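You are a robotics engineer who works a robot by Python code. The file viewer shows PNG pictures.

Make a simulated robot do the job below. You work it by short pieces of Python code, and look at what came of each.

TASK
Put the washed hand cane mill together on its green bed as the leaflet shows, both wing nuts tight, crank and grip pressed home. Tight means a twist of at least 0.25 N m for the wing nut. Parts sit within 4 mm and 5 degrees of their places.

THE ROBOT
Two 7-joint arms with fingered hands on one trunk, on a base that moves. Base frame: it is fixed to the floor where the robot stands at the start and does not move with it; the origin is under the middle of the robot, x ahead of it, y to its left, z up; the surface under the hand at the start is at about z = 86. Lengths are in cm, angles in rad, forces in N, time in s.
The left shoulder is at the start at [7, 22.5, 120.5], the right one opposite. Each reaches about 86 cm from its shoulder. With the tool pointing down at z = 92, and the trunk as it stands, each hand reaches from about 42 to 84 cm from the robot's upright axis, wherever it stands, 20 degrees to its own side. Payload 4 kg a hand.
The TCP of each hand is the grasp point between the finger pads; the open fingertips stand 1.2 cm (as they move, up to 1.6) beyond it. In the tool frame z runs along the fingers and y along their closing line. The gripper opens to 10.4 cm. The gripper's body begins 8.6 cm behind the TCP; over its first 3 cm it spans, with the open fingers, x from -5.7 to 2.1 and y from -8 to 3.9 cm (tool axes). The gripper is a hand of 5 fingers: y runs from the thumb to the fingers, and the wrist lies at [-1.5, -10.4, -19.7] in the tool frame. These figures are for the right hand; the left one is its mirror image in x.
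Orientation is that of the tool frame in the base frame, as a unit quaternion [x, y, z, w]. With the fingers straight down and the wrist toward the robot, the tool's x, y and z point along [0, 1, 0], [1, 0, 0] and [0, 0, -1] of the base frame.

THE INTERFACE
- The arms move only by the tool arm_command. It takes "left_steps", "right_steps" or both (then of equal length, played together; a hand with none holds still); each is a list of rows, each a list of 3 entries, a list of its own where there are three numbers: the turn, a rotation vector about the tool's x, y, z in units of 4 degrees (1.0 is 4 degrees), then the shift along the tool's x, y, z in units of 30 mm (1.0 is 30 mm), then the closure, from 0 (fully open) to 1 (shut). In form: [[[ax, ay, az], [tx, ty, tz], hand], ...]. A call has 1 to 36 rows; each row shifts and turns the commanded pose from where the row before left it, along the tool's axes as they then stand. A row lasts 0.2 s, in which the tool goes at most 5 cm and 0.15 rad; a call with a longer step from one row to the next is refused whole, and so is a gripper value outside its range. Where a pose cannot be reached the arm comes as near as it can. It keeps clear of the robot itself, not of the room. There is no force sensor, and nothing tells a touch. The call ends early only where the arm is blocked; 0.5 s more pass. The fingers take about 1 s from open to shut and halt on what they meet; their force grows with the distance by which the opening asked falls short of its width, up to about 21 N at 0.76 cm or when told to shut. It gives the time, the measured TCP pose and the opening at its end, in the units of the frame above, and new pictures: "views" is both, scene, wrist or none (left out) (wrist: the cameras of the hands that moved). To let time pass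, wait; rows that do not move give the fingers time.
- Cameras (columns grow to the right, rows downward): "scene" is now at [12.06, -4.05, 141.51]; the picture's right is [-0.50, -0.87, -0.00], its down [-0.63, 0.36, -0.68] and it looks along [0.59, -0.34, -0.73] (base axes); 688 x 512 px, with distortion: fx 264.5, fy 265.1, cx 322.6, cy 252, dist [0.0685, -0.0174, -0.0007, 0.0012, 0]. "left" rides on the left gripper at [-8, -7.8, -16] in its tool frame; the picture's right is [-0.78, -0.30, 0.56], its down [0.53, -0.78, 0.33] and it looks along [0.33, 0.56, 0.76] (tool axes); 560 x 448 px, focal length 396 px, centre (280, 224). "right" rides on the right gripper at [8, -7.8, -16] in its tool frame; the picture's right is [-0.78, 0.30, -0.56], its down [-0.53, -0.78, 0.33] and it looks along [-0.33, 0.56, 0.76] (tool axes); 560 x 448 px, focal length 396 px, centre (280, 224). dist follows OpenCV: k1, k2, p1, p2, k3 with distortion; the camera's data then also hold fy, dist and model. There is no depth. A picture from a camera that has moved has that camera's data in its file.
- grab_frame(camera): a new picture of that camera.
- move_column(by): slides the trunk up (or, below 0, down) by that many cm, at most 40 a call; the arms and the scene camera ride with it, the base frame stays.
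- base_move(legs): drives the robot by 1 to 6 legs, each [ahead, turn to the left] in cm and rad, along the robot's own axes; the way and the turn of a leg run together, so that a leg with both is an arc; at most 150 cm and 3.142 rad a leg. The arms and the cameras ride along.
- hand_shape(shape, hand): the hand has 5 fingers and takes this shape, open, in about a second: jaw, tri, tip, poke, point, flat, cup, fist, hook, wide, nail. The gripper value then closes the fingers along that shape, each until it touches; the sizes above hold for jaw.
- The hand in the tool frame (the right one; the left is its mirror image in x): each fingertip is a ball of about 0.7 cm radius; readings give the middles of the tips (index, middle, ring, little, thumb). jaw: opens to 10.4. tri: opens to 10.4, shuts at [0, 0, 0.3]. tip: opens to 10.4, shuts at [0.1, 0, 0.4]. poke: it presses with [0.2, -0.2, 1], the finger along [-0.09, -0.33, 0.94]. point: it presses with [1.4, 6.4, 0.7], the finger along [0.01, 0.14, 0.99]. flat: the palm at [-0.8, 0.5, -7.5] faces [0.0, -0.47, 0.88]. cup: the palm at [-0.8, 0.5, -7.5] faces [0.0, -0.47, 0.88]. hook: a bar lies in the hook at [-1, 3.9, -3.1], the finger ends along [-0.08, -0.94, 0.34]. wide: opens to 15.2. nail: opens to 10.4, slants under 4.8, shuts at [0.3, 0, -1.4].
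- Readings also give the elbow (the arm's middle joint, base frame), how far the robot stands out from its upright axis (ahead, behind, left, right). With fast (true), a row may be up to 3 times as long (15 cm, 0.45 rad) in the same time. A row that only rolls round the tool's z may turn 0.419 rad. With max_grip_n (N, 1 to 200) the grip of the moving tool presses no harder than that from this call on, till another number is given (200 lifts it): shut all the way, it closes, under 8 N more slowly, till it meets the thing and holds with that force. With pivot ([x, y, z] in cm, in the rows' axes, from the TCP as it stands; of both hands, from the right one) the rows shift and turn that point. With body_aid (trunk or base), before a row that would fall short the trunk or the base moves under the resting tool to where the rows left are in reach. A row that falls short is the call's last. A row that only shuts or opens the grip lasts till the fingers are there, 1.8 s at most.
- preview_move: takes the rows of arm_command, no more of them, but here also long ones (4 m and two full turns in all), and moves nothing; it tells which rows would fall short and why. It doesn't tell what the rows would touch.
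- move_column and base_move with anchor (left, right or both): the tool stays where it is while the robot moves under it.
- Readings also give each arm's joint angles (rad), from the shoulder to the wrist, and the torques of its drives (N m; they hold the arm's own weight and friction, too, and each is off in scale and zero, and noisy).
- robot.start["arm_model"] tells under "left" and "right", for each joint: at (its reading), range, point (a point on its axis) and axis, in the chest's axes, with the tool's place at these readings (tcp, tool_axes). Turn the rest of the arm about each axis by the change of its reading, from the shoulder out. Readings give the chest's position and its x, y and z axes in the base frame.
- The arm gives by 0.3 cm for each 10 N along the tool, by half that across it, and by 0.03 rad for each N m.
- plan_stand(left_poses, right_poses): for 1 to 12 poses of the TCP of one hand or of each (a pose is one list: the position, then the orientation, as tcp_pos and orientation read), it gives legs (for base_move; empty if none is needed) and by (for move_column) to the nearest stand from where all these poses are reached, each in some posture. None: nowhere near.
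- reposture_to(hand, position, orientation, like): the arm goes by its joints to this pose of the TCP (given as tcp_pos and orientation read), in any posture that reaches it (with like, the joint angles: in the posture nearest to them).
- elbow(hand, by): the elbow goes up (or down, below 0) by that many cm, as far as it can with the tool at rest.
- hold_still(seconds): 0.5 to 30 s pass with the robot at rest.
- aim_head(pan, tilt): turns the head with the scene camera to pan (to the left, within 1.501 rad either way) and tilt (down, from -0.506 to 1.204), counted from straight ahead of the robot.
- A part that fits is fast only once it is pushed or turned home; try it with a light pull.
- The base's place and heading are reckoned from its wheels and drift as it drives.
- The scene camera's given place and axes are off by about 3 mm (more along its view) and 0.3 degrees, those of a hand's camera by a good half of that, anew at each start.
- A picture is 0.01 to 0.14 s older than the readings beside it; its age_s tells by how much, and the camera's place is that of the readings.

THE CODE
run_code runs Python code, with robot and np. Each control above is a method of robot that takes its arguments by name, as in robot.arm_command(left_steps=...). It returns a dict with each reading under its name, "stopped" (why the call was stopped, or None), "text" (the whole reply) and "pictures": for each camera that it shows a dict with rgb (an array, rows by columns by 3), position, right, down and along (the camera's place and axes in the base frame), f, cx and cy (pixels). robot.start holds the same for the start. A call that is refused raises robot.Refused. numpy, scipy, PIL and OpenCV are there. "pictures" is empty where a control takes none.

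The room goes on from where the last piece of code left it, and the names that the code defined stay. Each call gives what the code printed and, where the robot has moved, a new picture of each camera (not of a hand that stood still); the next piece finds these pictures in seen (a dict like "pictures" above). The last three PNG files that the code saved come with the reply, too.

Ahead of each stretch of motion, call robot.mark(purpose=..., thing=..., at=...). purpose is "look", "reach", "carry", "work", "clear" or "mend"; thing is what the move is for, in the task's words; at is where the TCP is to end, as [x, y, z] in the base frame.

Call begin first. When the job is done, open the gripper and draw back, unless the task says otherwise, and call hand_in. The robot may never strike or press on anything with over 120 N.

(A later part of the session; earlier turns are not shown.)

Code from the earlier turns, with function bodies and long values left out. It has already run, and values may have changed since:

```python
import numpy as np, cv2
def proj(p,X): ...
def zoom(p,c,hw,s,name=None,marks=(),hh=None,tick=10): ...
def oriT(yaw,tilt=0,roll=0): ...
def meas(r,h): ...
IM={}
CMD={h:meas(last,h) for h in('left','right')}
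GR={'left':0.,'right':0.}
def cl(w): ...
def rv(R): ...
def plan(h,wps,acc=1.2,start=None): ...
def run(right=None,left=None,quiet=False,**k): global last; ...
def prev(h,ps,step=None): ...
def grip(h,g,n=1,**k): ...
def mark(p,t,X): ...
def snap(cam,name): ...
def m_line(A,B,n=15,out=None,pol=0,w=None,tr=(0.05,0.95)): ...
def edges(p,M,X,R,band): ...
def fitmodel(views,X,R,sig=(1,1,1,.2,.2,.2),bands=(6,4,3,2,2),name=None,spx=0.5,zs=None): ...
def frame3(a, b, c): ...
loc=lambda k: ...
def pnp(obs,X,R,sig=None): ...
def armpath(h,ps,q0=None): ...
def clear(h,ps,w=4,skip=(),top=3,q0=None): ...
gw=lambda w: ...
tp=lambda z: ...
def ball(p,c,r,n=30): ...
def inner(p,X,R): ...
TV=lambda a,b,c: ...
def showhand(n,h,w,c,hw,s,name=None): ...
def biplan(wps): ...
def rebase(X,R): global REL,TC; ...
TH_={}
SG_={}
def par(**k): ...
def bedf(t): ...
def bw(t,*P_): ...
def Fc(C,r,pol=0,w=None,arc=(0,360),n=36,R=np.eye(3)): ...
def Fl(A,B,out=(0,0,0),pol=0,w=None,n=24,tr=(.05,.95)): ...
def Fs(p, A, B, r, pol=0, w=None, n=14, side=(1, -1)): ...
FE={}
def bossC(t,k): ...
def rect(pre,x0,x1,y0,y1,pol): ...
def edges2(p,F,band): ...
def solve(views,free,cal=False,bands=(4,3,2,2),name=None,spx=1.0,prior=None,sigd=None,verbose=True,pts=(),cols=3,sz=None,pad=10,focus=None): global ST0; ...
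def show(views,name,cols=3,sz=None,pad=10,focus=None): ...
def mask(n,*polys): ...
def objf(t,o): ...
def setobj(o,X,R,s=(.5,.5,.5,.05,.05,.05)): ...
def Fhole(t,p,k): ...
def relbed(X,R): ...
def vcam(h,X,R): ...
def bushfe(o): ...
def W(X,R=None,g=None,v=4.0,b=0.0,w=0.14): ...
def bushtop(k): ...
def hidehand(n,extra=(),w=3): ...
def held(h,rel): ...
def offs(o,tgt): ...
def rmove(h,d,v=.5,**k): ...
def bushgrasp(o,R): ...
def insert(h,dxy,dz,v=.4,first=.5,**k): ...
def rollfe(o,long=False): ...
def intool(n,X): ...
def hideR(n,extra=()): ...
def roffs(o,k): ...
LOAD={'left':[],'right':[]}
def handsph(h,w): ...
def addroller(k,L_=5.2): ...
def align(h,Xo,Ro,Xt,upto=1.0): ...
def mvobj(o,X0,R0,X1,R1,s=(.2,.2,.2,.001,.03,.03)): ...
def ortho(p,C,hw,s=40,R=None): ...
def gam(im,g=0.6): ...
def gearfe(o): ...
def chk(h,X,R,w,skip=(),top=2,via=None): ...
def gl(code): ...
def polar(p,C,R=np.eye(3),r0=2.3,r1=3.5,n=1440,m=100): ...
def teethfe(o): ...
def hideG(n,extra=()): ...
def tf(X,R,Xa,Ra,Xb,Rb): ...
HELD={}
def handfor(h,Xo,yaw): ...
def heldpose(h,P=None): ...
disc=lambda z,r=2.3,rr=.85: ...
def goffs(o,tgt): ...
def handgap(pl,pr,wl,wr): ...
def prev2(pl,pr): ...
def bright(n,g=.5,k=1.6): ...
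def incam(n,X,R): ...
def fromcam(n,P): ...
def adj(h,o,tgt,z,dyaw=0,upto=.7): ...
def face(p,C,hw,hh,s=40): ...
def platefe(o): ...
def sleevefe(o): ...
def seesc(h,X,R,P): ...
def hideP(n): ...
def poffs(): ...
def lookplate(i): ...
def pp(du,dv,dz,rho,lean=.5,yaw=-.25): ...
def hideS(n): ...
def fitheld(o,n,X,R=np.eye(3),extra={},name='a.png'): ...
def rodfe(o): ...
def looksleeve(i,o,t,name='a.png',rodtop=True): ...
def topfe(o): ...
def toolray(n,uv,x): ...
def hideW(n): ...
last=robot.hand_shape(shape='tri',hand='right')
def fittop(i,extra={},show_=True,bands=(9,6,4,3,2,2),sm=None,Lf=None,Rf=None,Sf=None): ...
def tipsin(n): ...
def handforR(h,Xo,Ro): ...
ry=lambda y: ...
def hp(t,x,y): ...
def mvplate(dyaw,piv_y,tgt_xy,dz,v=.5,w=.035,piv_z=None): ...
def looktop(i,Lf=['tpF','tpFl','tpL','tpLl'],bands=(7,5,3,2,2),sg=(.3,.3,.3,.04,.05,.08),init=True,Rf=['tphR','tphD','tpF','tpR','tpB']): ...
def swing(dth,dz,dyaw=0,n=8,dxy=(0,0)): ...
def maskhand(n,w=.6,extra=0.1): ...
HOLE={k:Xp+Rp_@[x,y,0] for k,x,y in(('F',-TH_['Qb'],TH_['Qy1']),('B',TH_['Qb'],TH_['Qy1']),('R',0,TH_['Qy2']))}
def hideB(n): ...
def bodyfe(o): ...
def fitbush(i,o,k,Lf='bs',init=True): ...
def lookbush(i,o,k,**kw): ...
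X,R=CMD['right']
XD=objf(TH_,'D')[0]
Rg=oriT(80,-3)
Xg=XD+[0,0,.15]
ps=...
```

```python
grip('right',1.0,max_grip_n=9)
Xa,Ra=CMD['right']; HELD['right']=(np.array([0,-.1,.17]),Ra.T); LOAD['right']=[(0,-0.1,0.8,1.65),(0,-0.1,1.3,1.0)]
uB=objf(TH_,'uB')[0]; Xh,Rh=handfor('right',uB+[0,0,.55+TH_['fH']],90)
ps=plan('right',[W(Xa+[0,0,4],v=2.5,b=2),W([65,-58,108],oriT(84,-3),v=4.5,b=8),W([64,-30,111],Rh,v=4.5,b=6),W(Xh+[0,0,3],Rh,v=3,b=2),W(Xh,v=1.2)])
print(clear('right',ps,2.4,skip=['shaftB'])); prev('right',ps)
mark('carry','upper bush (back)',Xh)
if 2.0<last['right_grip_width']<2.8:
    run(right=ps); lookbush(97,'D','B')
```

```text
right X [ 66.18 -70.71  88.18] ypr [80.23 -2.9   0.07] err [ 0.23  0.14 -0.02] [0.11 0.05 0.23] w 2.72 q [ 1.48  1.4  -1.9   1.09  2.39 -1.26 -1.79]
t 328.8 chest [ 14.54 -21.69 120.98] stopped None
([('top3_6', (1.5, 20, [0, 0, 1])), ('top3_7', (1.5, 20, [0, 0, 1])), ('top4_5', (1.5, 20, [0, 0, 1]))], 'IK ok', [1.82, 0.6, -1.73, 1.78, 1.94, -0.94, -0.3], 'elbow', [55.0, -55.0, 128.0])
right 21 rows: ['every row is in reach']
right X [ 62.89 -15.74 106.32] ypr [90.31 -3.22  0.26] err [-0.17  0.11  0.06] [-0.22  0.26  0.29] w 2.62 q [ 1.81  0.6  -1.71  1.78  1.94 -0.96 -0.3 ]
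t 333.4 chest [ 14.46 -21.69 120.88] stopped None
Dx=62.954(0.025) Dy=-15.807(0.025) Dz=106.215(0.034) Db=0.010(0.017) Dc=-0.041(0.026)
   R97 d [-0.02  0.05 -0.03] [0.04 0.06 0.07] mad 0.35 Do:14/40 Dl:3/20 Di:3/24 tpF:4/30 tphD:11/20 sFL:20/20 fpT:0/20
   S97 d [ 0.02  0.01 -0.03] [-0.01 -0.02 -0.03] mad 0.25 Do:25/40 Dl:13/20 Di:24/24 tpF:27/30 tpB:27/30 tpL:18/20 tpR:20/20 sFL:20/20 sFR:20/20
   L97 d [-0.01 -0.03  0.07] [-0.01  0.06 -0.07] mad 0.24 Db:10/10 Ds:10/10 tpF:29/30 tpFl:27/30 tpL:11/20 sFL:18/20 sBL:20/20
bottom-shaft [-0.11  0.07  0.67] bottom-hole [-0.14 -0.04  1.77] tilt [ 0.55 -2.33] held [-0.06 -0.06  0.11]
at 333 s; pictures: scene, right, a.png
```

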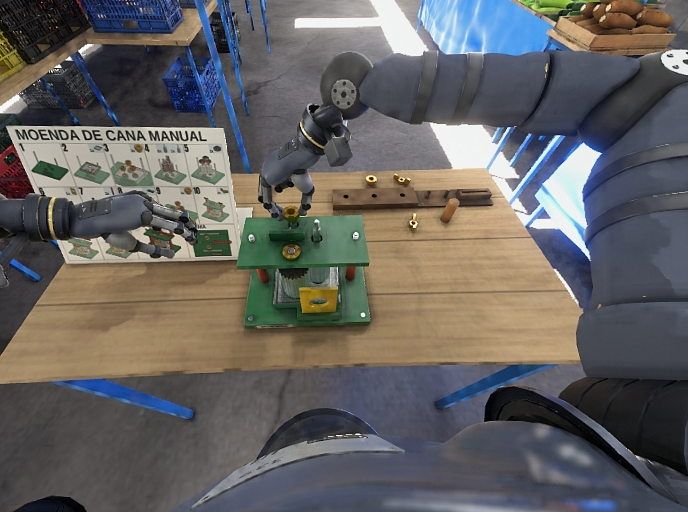

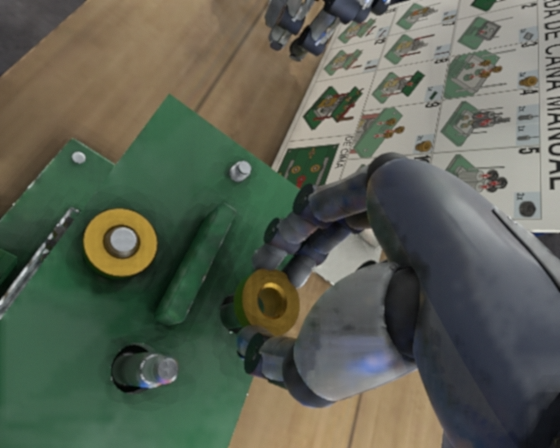

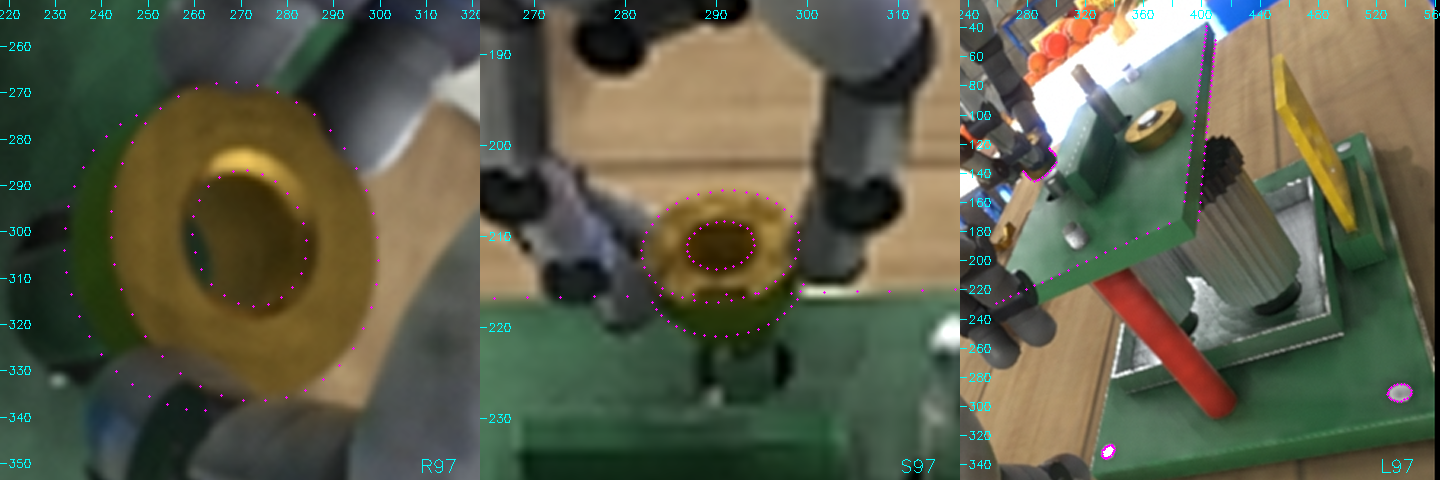

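```python
p=IM['L97']; 
zoom(gam(p,0.6) if callable(globals().get('gam')) else p,(292,148),32,10,'b.png',marks=[proj(p,FE[f](TH_,p)[0]) for f in ['Db','Ds','uBe','tphB']])
zoom(gam(p,0.6),(292,148),32,10,'c.png')
p=IM['R97']; zoom(gam(p,0.6),(255,310),50,7,'a.png',marks=[proj(p,FE[f](TH_,p)[0]) for f in ['Do','Di','uBe','tphB']])
```

```text
Traceback (most recent call last):
  File "code204", line 2, in <module>
    zoom(gam(p,0.6) if callable(globals().get('gam')) else p,(292,148),32,10,'b.png',marks=[proj(p,FE[f](TH_,p)[0]) for f in ['Db','Ds','uBe','tphB']])
         ~~~^^^^^^^
  File "code100", line 6, in gam
    def gam(im,g=0.6): return (255*(im/255.)**g).astype(np.uint8)
                                    ~~^~~~~
TypeError: unsupported operand type(s) for /: 'dict' and 'float'
at 333 s; pictures: none, as the robot has not moved
```

```python
p=IM['L97']; 
zoom(gam(p['rgb'],0.6),(292,148),32,10,'b.png',marks=[proj(p,FE[f](TH_,p)[0]) for f in ['Db','Ds','uBe','tphB']])
zoom(gam(p['rgb'],0.6),(292,148),32,10,'c.png')
p=IM['R97']; zoom(gam(p['rgb'],0.6),(255,310),50,7,'a.png',marks=[proj(p,FE[f](TH_,p)[0]) for f in ['Do','Di','uBe','tphB']])
```

```text
at 333 s; pictures: b.png, c.png, a.png
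```

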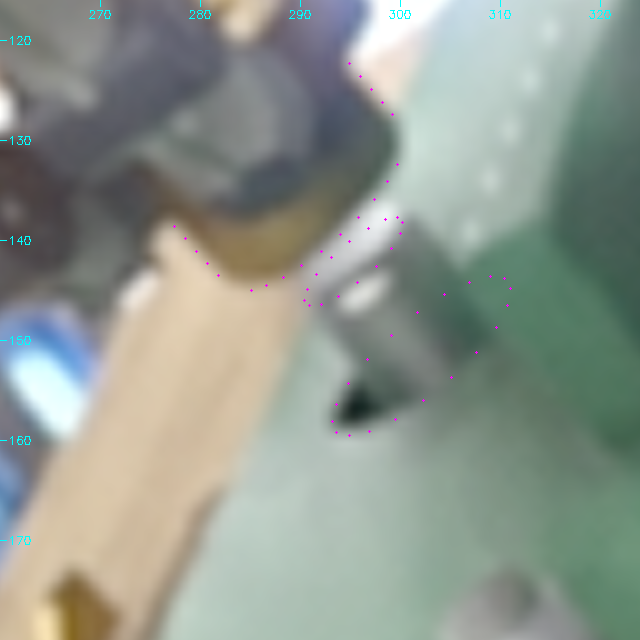

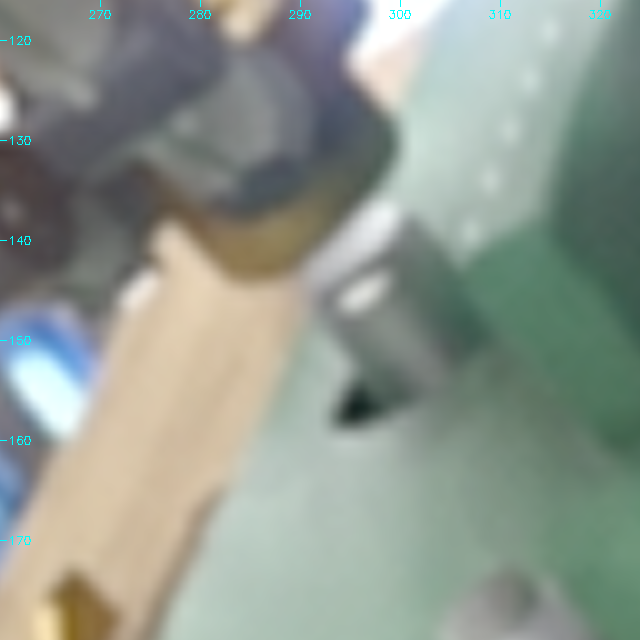

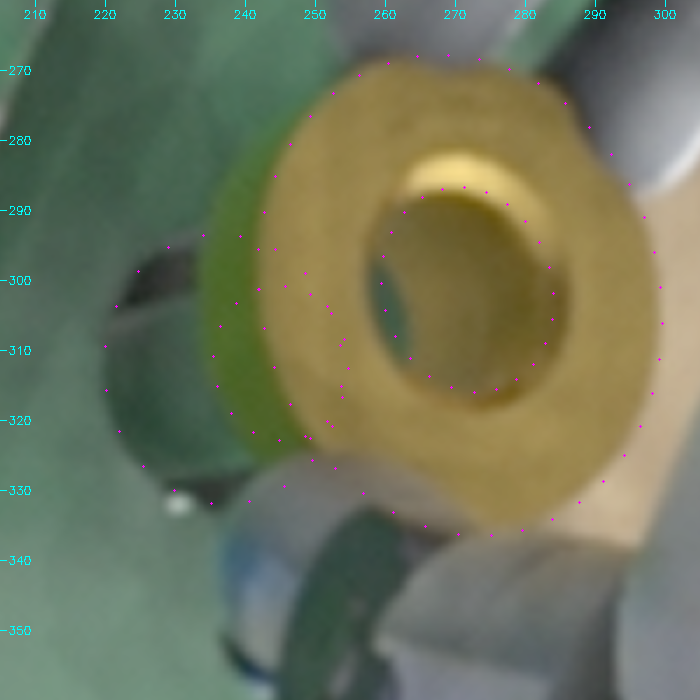

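```python
X,R=CMD['right']
run(right=plan('right',[W(X+[.12,-.06,-.3],v=.5),W(X+[.12,-.06,-1.3],v=.4)]))
print(last['right_joint torques']); lookbush(98,'D','B',Lf='')
```

```text
right X [ 63.1  -15.9  105.06] ypr [90.31 -3.22  0.26] err [-0.07  0.01  0.1 ] [-0.22  0.26  0.29] w 2.62 q [ 1.8   0.6  -1.74  1.78  1.92 -0.93 -0.31]
t 335.3 chest [ 14.57 -21.65 121.06] stopped None
[16.07, 0.47, 8.3, -1.44, 0.2, 0.7, 0.05]
Dx=63.037(0.047) Dy=-15.918(0.038) Dz=104.891(0.084) Db=-0.003(0.020) Dc=-0.041(0.028)
   R98 d [-0.03 -0.02 -0.06] [-0.01  0.03  0.04] mad 0.47 Do:14/40 Dl:7/20 Di:8/24 tpF:3/30 tphD:6/20 sFL:20/20 fpT:0/20
   S98 d [ 0.    0.02 -0.04] [-0.01 -0.01  0.  ] mad 0.20 Do:22/40 Dl:1/20 Di:24/24 tpF:29/30 tpB:20/30 tpL:20/20 tpR:20/20 sFL:20/20 sFR:20/20
   L98 d [-0.01 -0.02  0.06] [-0.02  0.06 -0.07] mad 0.27 tpF:29/30 tpFl:27/30 tpL:8/20 sFL:19/20 sBL:20/20
bottom-shaft [ 0.   -0.04 -0.65] bottom-hole [-0.03 -0.15  0.44] tilt [-0.17 -2.36] held [ 0.07 -0.01  0.17]
at 335 s; pictures: scene, right, a.png
```

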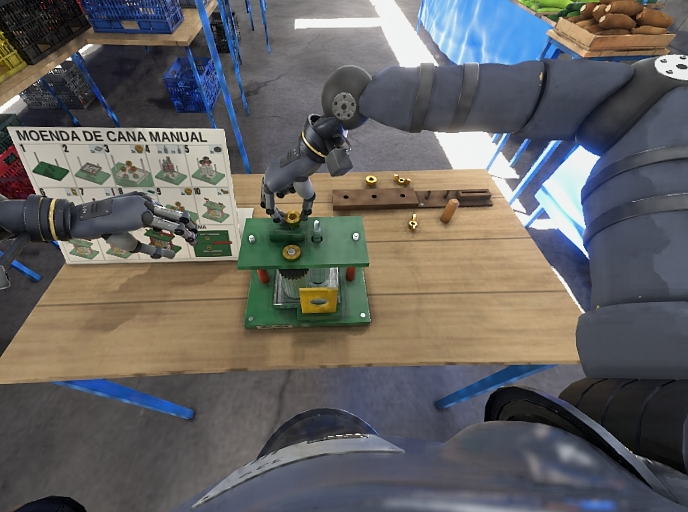

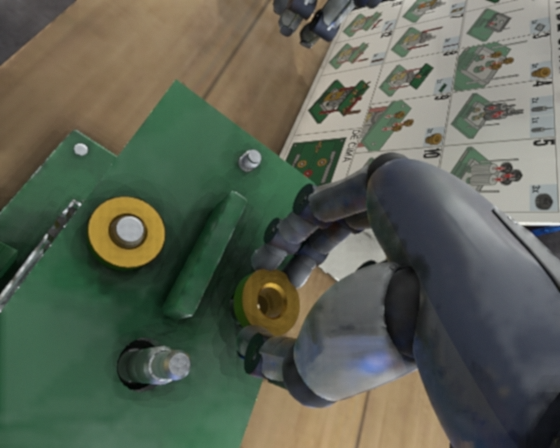

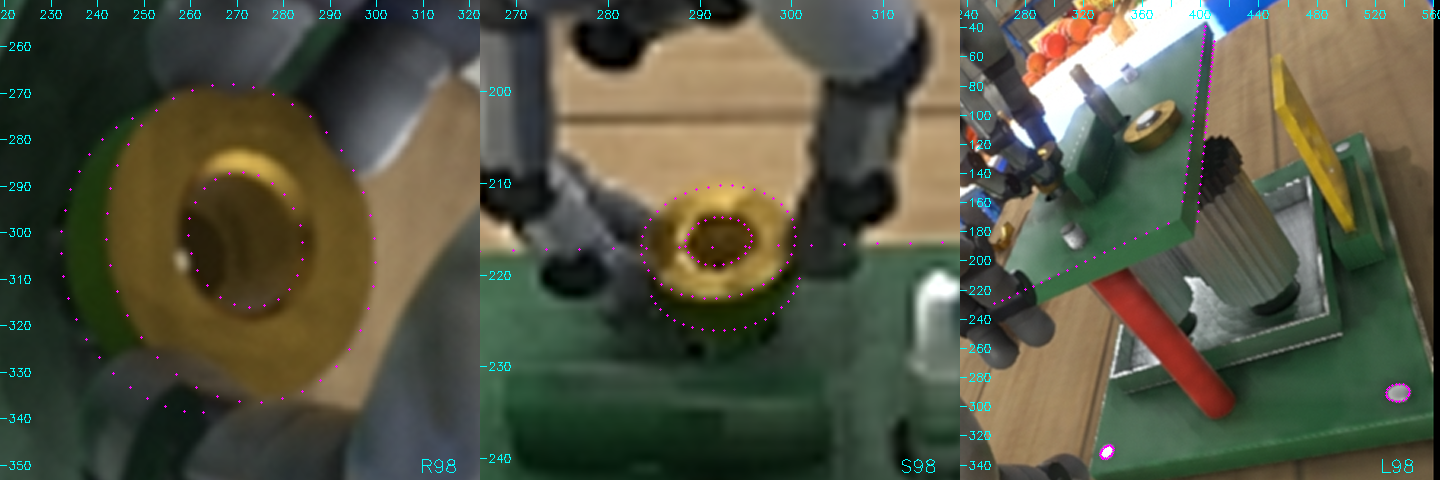

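```python
X,R=CMD['right']
run(right=plan('right',[W(X+[.02,.09,-.25],v=.4),W(X+[.02,.09,-1.25],v=.35)]))
print(last['right_joint torques']); lookbush(99,'D','B',Lf='')
```

```text
right X [ 63.14 -15.85 103.82] ypr [90.31 -3.22  0.26] err [-0.06 -0.03  0.11] [-0.22  0.26  0.29] w 2.62 q [ 1.78  0.6  -1.75  1.78  1.9  -0.91 -0.31]
t 336.4 chest [ 14.58 -21.66 121.06] stopped None
[15.9, -0.03, 8.59, -1.44, 0.16, 0.8, 0.02]
Dx=63.048(0.044) Dy=-15.805(0.037) Dz=103.676(0.084) Db=-0.018(0.019) Dc=0.001(0.028)
   R99 d [-0.04  0.    0.  ] [ 0.06 -0.04  0.06] mad 0.38 Do:11/40 Dl:14/20 Di:9/24 tpF:4/30 tphD:5/20 sFL:20/20 fpT:0/20
   S99 d [ 0.01  0.01 -0.03] [-0.01 -0.01 -0.01] mad 0.23 Do:28/40 Dl:7/20 Di:10/24 tpF:28/30 tpB:19/30 tpL:19/20 tpR:20/20 sFL:20/20 sFR:20/20
   L99 d [-0.01 -0.02  0.06] [-0.02  0.06 -0.07] mad 0.29 tpF:29/30 tpFl:28/30 tpL:11/20 sFL:18/20 sBL:20/20
bottom-shaft [ 0.03  0.17 -1.87] bottom-hole [-0.    0.06 -0.77] tilt [-1.    0.05] held [0.09 0.06 0.14]
at 336 s; pictures: scene, right, a.png
```

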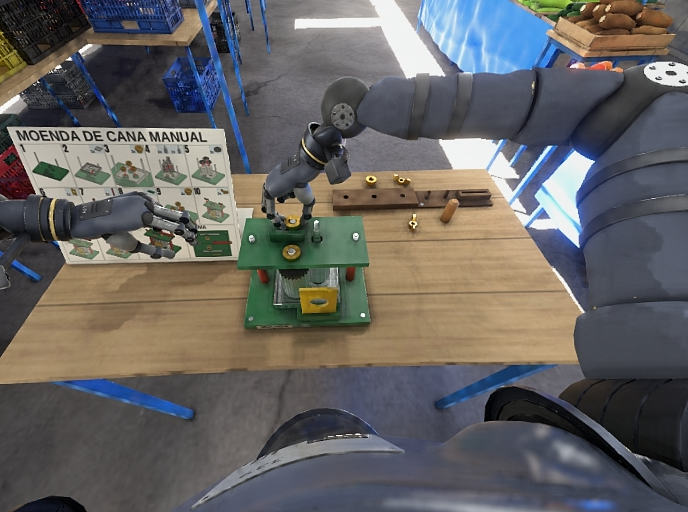

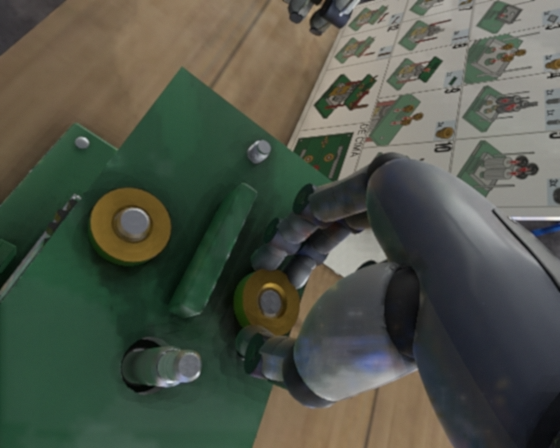

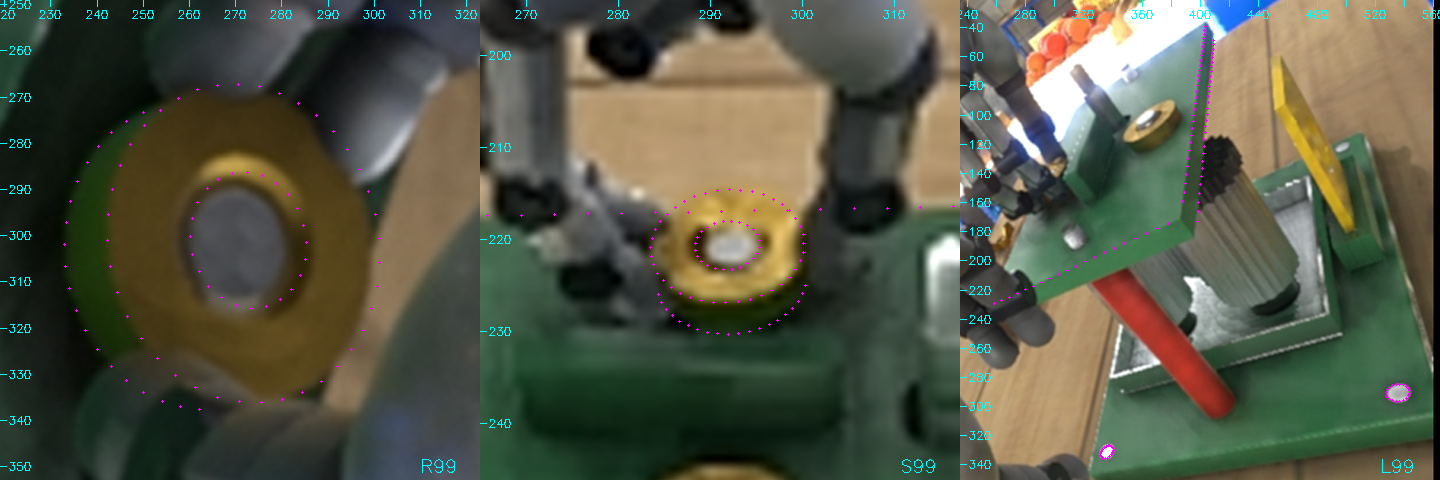

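```python
X,R=CMD['right']; LOAD['right']=[]
mark('clear','upper bush (back)',X+[1,-.5,6])
ps=[(X,R,cl(4.0)),(X,R,cl(4.5))]; GR['right']=cl(4.5)
ps+=plan('right',[W(X+[0,0,2.5],v=1.5,b=1),W(X+[1,-.5,6],oriT(86,-3),cl(4.8),v=2.5)])
print(clear('right',ps[3:],4.5,skip=['shaftB']))
run(right=ps)
snap('right','R100'); snap('left','L100'); snap('scene','S100')
setobj('D',np.array([63.08,-15.85,103.3]),np.eye(3),s=(.1,.1,.3,.001,.02,.02))
hideB('R100'); hidehand('L100'); maskhand('S100',4.8,-.1)
solve({'R100':['Do','Di','Eo','tphD','sFL','uBe'],'S100':['Do','Di','tpF','tpB','tpL','tpR','sFL','sFR'],'L100':['Do','tpF','tpFl','tpL','sFL','sBL']},['Dx','Dy','Dz'],bands=(6,4,3,2,2),name='a.png',focus=['Do'],pad=18)
XG=objf(TH_,'G')[0]
for y,t in [(15,-3),(15,5),(10,10),(0,0),(0,10),(15,15)]:
    ps=plan('right',[W([76,-26,108],oriT(55,0),v=4.5,b=6),W(XG+[-1,0,8],oriT(y,t),v=4.5,b=4),W(XG+[0,0,.15],v=2)])
    print(y,t,clear('right',ps,4.8,top=2)); prev('right',ps)
```

```text
([('rib6', (1.8, 0, [1, 3, 0])), ('rib7', (1.8, 0, [1, 3, 0])), ('rib5', (2.0, 0, [1, 3, 0]))], 'IK ok', [1.88, 0.61, -1.7, 1.75, 1.96, -0.99, -0.25], 'elbow', [55.0, -55.0, 129.0])
right X [ 63.98 -16.14 109.8 ] ypr [86.18 -3.09  0.06] err [-0.22  0.18  0.09] [-0.08  0.06  0.18] w 4.66 q [ 1.88  0.61 -1.7   1.75  1.96 -1.   -0.25]
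t 339.3 chest [ 14.57 -21.66 121.06] stopped None
Dx=63.006(0.020) Dy=-15.865(0.017) Dz=103.260(0.028)
   R100 d [-0.09  0.05  0.05] [ 0.08 -0.02  0.02] mad 0.28 Do:40/40 Di:18/24 Eo:40/40 tphD:7/20 sFL:20/20 uBe:11/16
   S100 d [ 0.    0.02 -0.02] [ 0. -0.  0.] mad 0.20 Do:31/40 Di:11/24 tpF:27/30 tpB:28/30 tpL:19/20 tpR:20/20 sFL:20/20 sFR:20/20
   L100 d [-0.01 -0.02  0.04] [-0.03  0.07 -0.06] mad 0.30 Do:30/40 tpF:29/30 tpFl:27/30 tpL:15/20 sFL:16/20 sBL:20/20
15 -3 ([('shaftR', (4.3, 0, [0, -3, 0])), ('shaftB', (5.2, 0, [1, 3, 0]))], 'IK ok', [1.43, 0.38, -1.85, 0.48, 1.81, -0.71, -0.01], 'elbow', [58.0, -48.0, 116.0])
right 16 rows: ['every row is in reach']
15 5 ([('shaftR', (4.3, 0, [0, -3, 0])), ('shaftB', (5.2, 0, [1, 3, 0]))], 'IK ok', [1.46, 0.52, -1.92, 0.77, 1.61, -0.5, 0.26], 'elbow', [57.0, -52.0, 117.0])
right 16 rows: ['every row is in reach']
10 10 ([('shaftR', (4.3, 0, [0, -3, 0])), ('shaftB', (5.2, 0, [1, 3, 0]))], 'IK ok', [1.49, 0.56, -2.01, 0.91, 1.25, -0.42, 0.75], 'elbow', [56.0, -53.0, 118.0])
right 16 rows: ['every row is in reach']
0 0 ([('shaftR', (4.3, 0, [0, -3, 0])), ('shaftB', (5.2, 0, [1, 3, 0]))], 'IK ok', [1.49, 0.42, -2.0, 0.69, 1.5, -0.65, 0.64], 'elbow', [58.0, -49.0, 118.0])
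right 18 rows: ['every row is in reach']
0 10 ([('shaftR', (4.3, 0, [0, -3, 0])), ('shaftB', (5.2, 0, [1, 3, 0]))], 'IK ok', [1.51, 0.52, -2.04, 0.94, 1.03, -0.54, 1.12], 'elbow', [57.0, -52.0, 118.0])
right 18 rows: ['every row is in reach']
15 15 ([('shaftR', (4.3, 0, [0, -3, 0])), ('shaftB', (5.2, 0, [1, 3, 0]))], 'IK ok', [1.46, 0.61, -1.98, 0.96, 1.12, -0.3, 0.78], 'elbow', [56.0, -55.0, 117.0])
right 16 rows: ['every row is in reach']
at 339 s; pictures: scene, right, a.png
```

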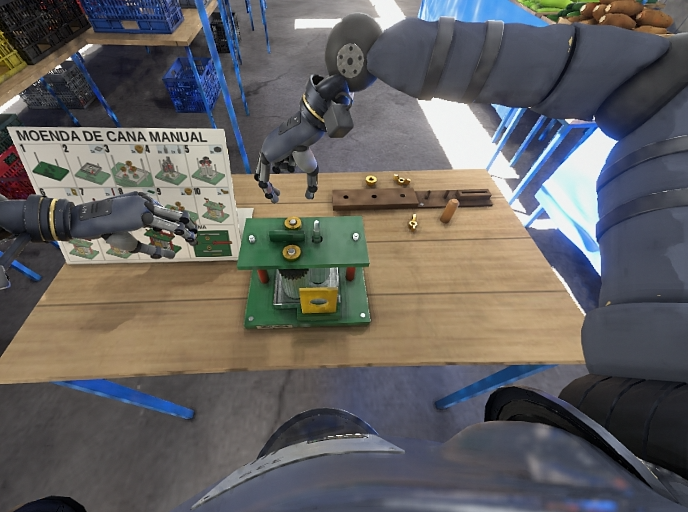

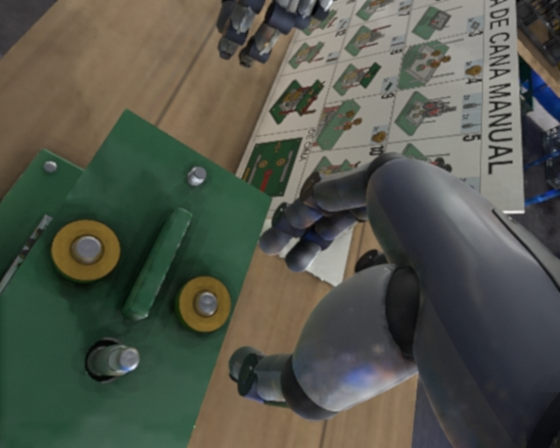

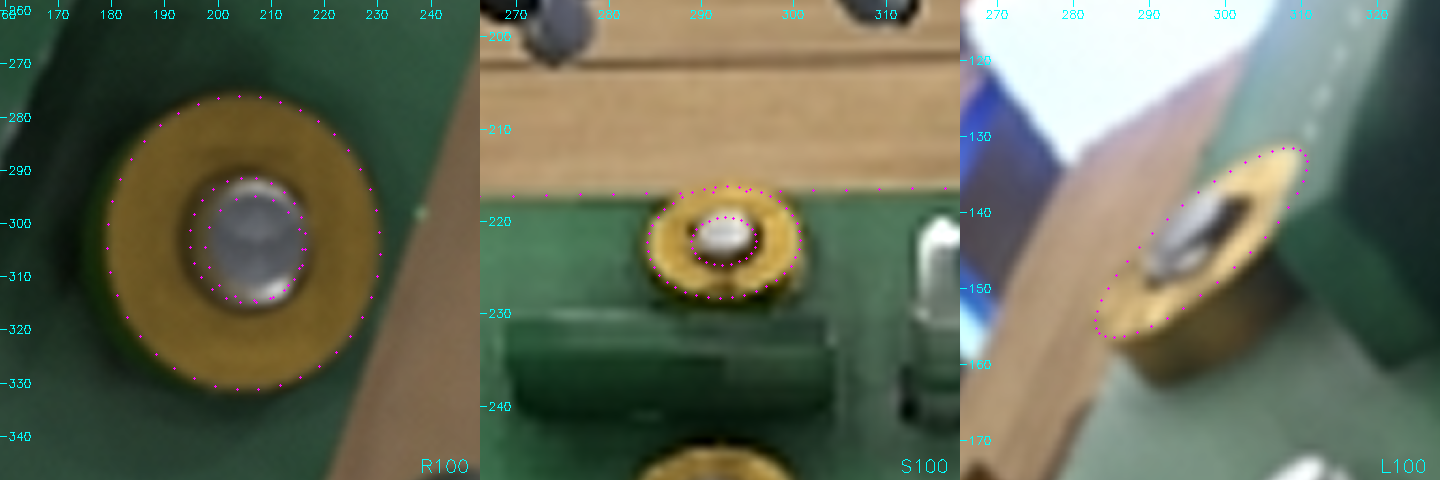

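```python
Rg=oriT(10,0); mark('reach','upper bush (drive)',XG+[0,0,.15])
ps=plan('right',[W([76,-26,108],oriT(55,0),v=4.5,b=6),W(XG+[-1,0,8],Rg,v=4.5,b=4),W(XG+[0,0,2.2],v=2.5)])
run(right=ps)
snap('right','R101'); snap('scene','S101'); hideB('R101'); maskhand('S101',4.8,-.1)
for a in 'xy': SG_['G'+a]=.4
SG_['Gz']=.03
solve({'R101':['Go','Gi','Gl']},['Gx','Gy','Gz'],bands=(10,8,6,4,3,2),name='a.png',focus=['Go'],pad=25,cols=2)
print(intool('R101',objf(TH_,'G')[0]))
```

```text
right X [ 95.82 -37.85  90.17] ypr [10.55 -0.18  0.14] err [ 0.02  0.23 -0.08] [0.11 0.2  0.55] w 4.66 q [ 1.5   0.46 -1.91  0.69  1.64 -0.66  0.3 ]
t 342.8 chest [ 14.49 -21.74 120.78] stopped None
Gx=95.931(0.085) Gy=-38.122(0.081) Gz=88.047(0.029)
   R101 d [-0.  0. -0.] [ 0.    0.02 -0.01] mad 0.42 Go:31/40 Gi:2/24 Gl:12/20
[-0.3   0.08  2.12]
at 343 s; pictures: scene, right, a.png
```

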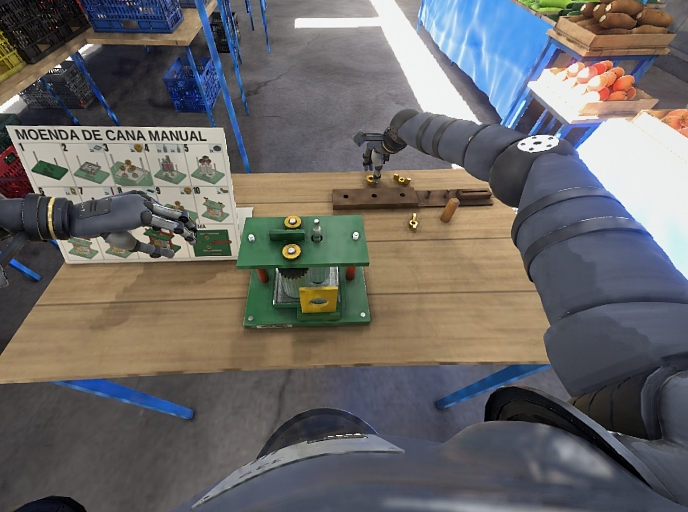

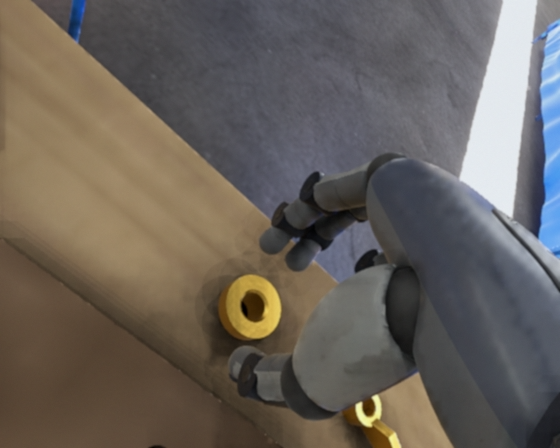

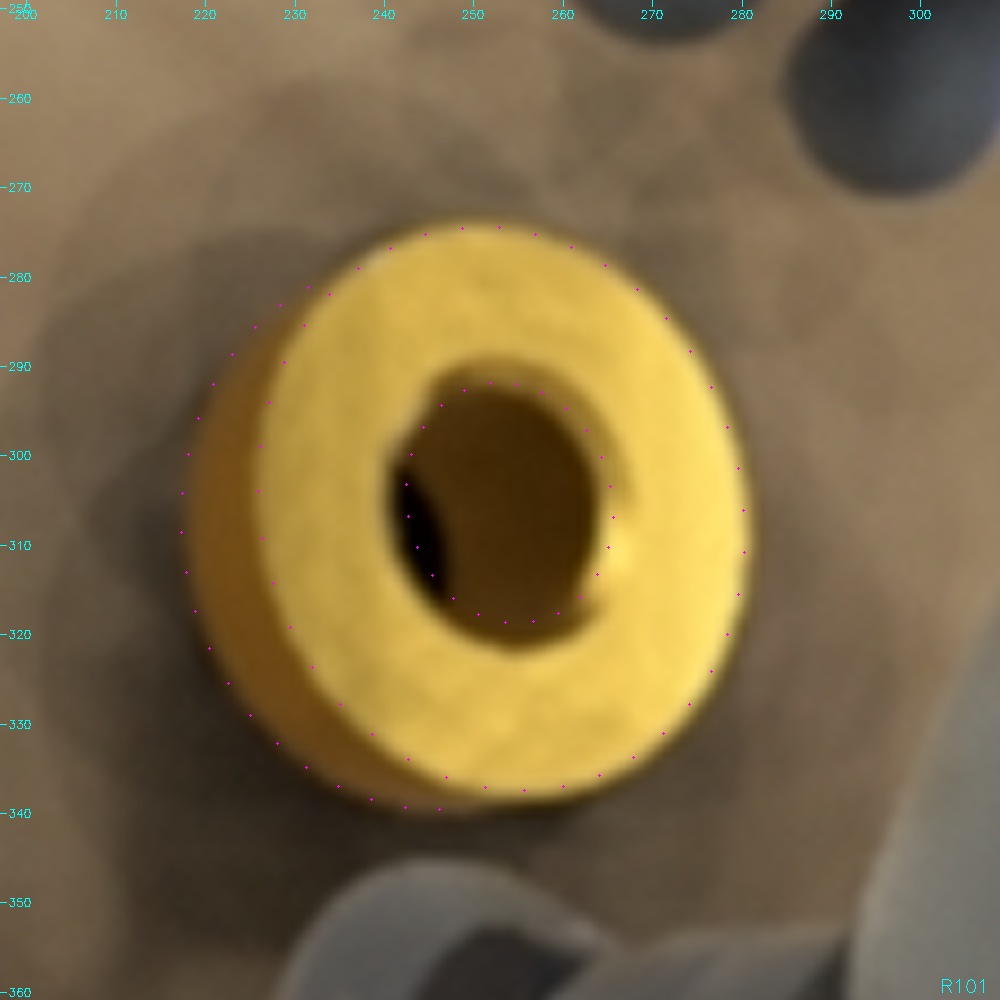

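```python
X,R=CMD['right']; d=R@np.array([-.3,.18,1.97])
run(right=plan('right',[W(X+d*[1,1,.4],v=1.2,b=.4),W(X+d,v=1.2)]))
snap('right','R102'); hideB('R102'); solve({'R102':['Go','Gi','Gl']},['Gx','Gy'],bands=(6,4,3,2)); it=intool('R102',objf(TH_,'G')[0]); print(it)
if np.abs(it[:2]-[0,-.1]).max()<.25:
    grip('right',1.0,max_grip_n=9)
    Xa,Ra=CMD['right']; HELD['right']=(np.array([0,-.1,it[2]]),Ra.T); LOAD['right']=[(0,-0.1,0.8,1.65),(0,-0.1,1.3,1.0)]
    uR=objf(TH_,'uR')[0]; Xh,Rh=handfor('right',uR+[0,0,.55+TH_['fH']],12)
    ps=plan('right',[W(Xa+[0,0,5],v=2.5,b=2),W([85,-33,106],v=4.5,b=8),W([66,-23,113],Rh,v=4.5,b=4),W(Xh+[0,0,2.5],Rh,v=3,b=2),W(Xh,v=1.2)])
    print(clear('right',ps,2.4,skip=['shaftR'])); prev('right',ps); print(handgap([CMD['left']+(0,)]*len(ps),ps,3.6,2.4))
```

```text
right X [ 96.01 -38.22  88.16] ypr [10.39 -0.2   0.3 ] err [-0.02  0.12 -0.12] [0.26 0.25 0.39] w 4.66 q [ 1.45  0.44 -1.88  0.62  1.65 -0.64  0.25]
t 343.5 chest [ 14.51 -21.71 120.78] stopped None
Gx=95.829(0.083) Gy=-38.079(0.080)
   R102 d [ 0.02 -0.01 -0.03] [-0.01 -0.01 -0.  ] mad 0.44 Go:20/40 Gi:6/24 Gl:11/20
[ 0.18 -0.15  0.16]
right X [ 96.   -38.24  88.19] ypr [10.55 -0.18  0.14] err [-0.03  0.1  -0.09] [0.11 0.2  0.55] w 2.49 q [ 1.45  0.44 -1.88  0.63  1.65 -0.64  0.25]
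t 344.8 chest [ 14.5  -21.73 120.78] stopped None
([('rib0', (3.5, 16, [0, 0, 1])), ('rib1', (3.8, 16, [0, 0, 1])), ('rib2', (4.3, 16, [0, 0, 1]))], 'IK ok', [2.22, 0.55, -1.91, 2.23, 1.36, -1.28, 1.67], 'elbow', [51.0, -54.0, 138.0])
right 17 rows: ['every row is in reach']
[40.0, 40.0, 39.3, 37.4, 35.3, 33.4, 31.4, 29.4, 27.5, 25.9, 24.8, 23.9, 22.4, 20.9, 20.1, 19.9, 19.8]
at 345 s; pictures: scene, right
```

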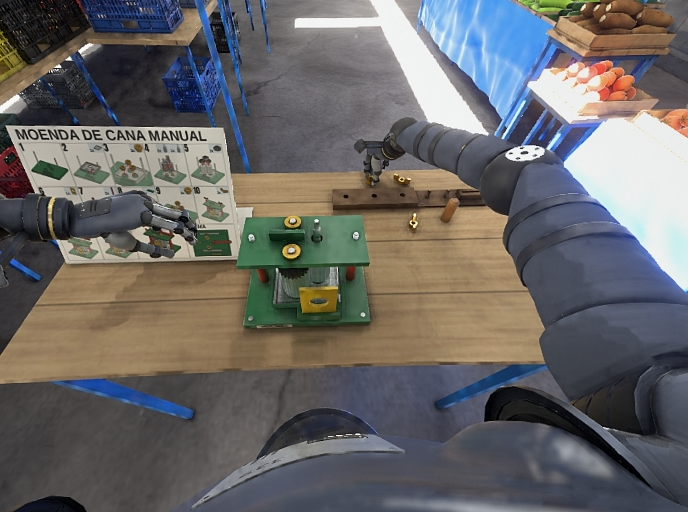

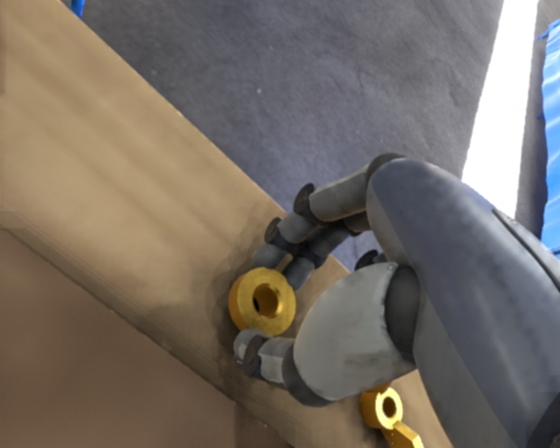

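```python
mark('carry','upper bush (drive)',Xh)
run(right=ps); lookbush(103,'G','R')
```

```text
right X [ 59.43 -20.63 110.05] ypr [12.43 -0.39 -0.12] err [-0.13  0.01  0.12] [-0.2   0.36  0.43] w 2.36 q [ 2.26  0.54 -1.95  2.23  1.38 -1.24  1.68]
t 348.7 chest [ 14.5  -21.7  120.82] stopped None
Gx=59.304(0.032) Gy=-20.503(0.032) Gz=109.915(0.039) Gb=0.028(0.016) Gc=-0.043(0.018)
   R103 d [0.03 0.01 0.04] [-0.02 -0.06 -0.02] mad 0.61 Go:24/40 Gl:4/20 Gi:0/24 tpF:12/30 tphD:10/20 sFL:0/20 fpT:0/20
   S103 d [ 0.02  0.01 -0.02] [-0.02 -0.01 -0.02] mad 0.25 Go:9/40 Gl:9/20 Gi:6/24 tpF:28/30 tpB:21/30 tpL:18/20 tpR:19/20 sFL:20/20 sFR:20/20
   L103 d [-0.01 -0.03  0.07] [ 0.01  0.06 -0.05] mad 0.26 Gb:9/10 Gs:9/10 tpF:29/30 tpFl:26/30 tpL:15/20 sFL:17/20 sBL:20/20
bottom-shaft [-0.22  0.06  0.69] bottom-hole [-0.19 -0.01  5.48] tilt [ 1.58 -2.47] held [ 0.15 -0.09  0.14]
at 349 s; pictures: scene, right, a.png
```

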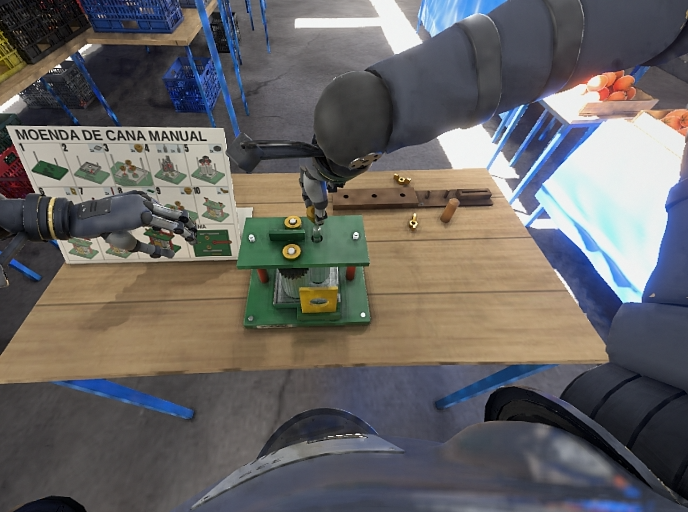

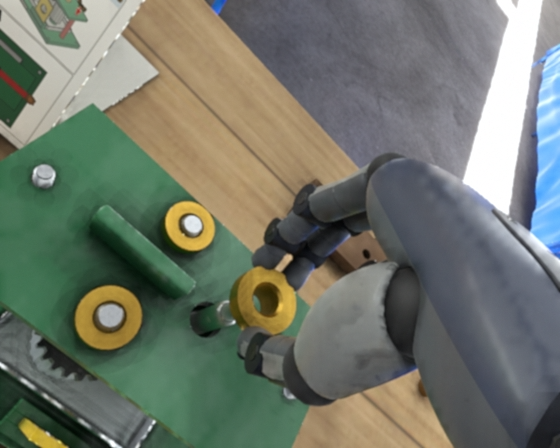

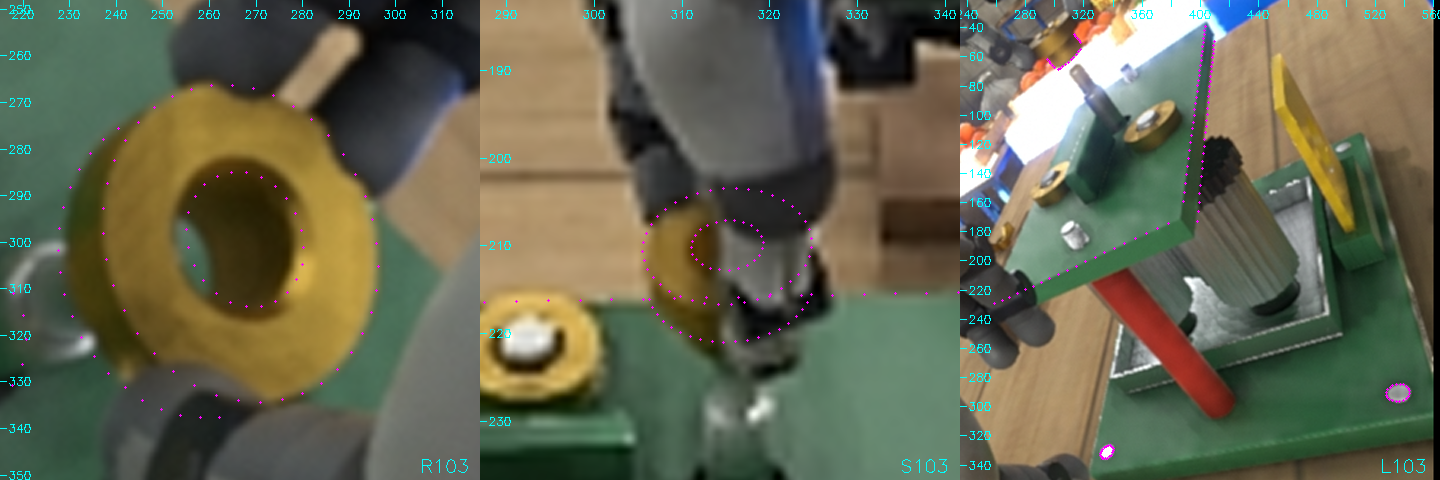

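```python
def fitG(i,Lf=('Go','Gl','Gb','Gs','uRs','uRt'),Rf=('Go','Gl','Eo','Do','tLe','tpF','tpB','tpL'),free=()):
    L_,S_,R_='L%d'%i,'S%d'%i,'R%d'%i
    setobj('G',*heldpose('right'),s=(.25,.25,.2,.001,.06,.06))
    solve({R_:list(Rf),L_:list(Lf)+['Eo','Do','tpF','tpFl','tpL','sFL','sBL']},['G'+a for a in 'xyzbc']+list(free),bands=(5,4,3,2,2),name='a.png',focus=['Go','uRe','Gb'],pad=18,cols=2)
    X,R=objf(TH_,'G'); Xt,Rt=meas(last,'right'); HELD['right']=(Rt.T@(X-Xt),Rt.T@R); B=X-R[:,2]*TH_['fH']
    print('bottom-shaft',B-objf(TH_,'uR')[0],'bottom-hole',B-HOLE['R'],'tilt',np.degrees([TH_['Gb'],TH_['Gc']]),'held',HELD['right'][0])
fitG(103)
```

```text
Gx=59.225(0.024) Gy=-20.533(0.024) Gz=109.895(0.023) Gb=0.003(0.012) Gc=-0.006(0.012)
   R103 d [ 0.02  0.06 -0.06] [ 0.04  0.02 -0.08] mad 0.52 Go:21/40 Gl:8/20 Eo:35/40 Do:33/40 tLe:7/16 tpF:10/30 tpB:13/30 tpL:10/20
   L103 d [-0.01 -0.03  0.03] [-0.01  0.08 -0.03] mad 0.34 Go:11/40 Gl:16/20 Gb:8/10 Gs:10/10 uRs:12/16 uRt:8/16 Eo:40/40 Do:29/40 tpF:29/30 tpFl:23/30 tpL:15/20 sFL:16/20 sBL:20/20
bottom-shaft [-0.25  0.11  0.67] bottom-hole [-0.23  0.05  5.46] tilt [ 0.2  -0.33] held [ 0.14 -0.18  0.16]
at 349 s; pictures: a.png
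```

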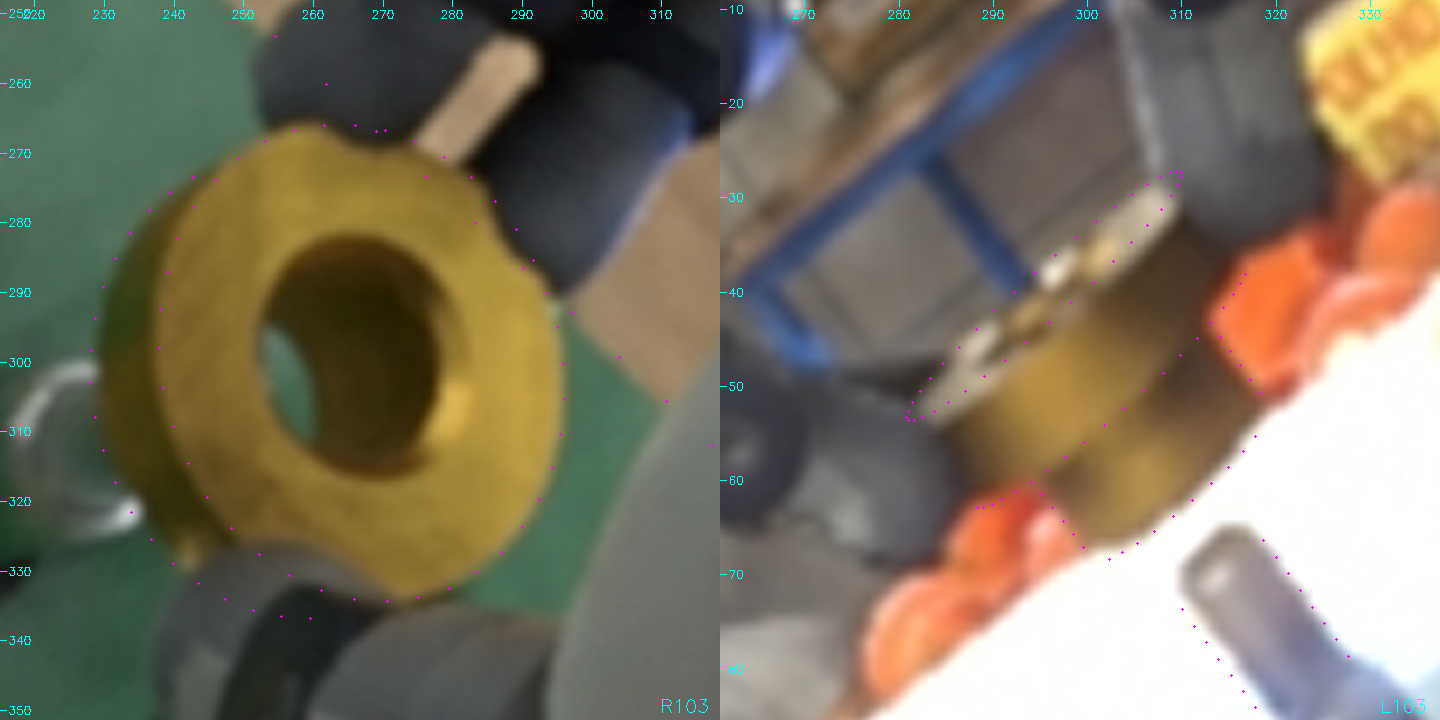

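```python
X,R=CMD['right']
run(right=plan('right',[W(X+[.23,-.09,-.3],v=.6),W(X+[.23,-.09,-2.4],v=.8),W(X+[.22,-.08,-3.6],v=.4)]))
print(last['right_joint torques']); i=104; snap('scene','S104'); snap('right','R104'); snap('left','L104'); hideB('R104'); hidehand('L104'); fitG(104,Lf=('Go','Gl','Gb','Gs'))
```

```text
right X [ 59.71 -20.65 106.43] ypr [12.43 -0.39 -0.12] err [-0.07  0.07  0.1 ] [-0.2   0.36  0.43] w 2.36 q [ 2.18  0.53 -2.    2.25  1.26 -1.22  1.74]
t 350.6 chest [ 14.49 -21.72 120.82] stopped None
[12.34, -0.66, 6.27, -3.48, -0.77, -0.13, 0.08]
Gx=59.442(0.022) Gy=-20.591(0.023) Gz=106.349(0.025) Gb=-0.019(0.013) Gc=0.003(0.013)
   R104 d [ 0.06 -0.01 -0.09] [-0.07  0.   -0.12] mad 0.49 Go:17/40 Gl:8/20 Eo:37/40 Do:37/40 tLe:9/16 tpF:12/30 tpB:10/30 tpL:11/20
   L104 d [-0.02 -0.03  0.02] [-0.02  0.07 -0.04] mad 0.33 Go:19/40 Gl:11/20 Gb:6/10 Gs:10/10 Eo:39/40 Do:31/40 tpF:29/30 tpFl:26/30 tpL:15/20 sFL:13/20 sBL:20/20
bottom-shaft [ 0.02  0.07 -2.88] bottom-hole [0.04 0.01 1.91] tilt [-1.08  0.17] held [ 0.11 -0.25  0.08]
at 351 s; pictures: scene, right, a.png
```

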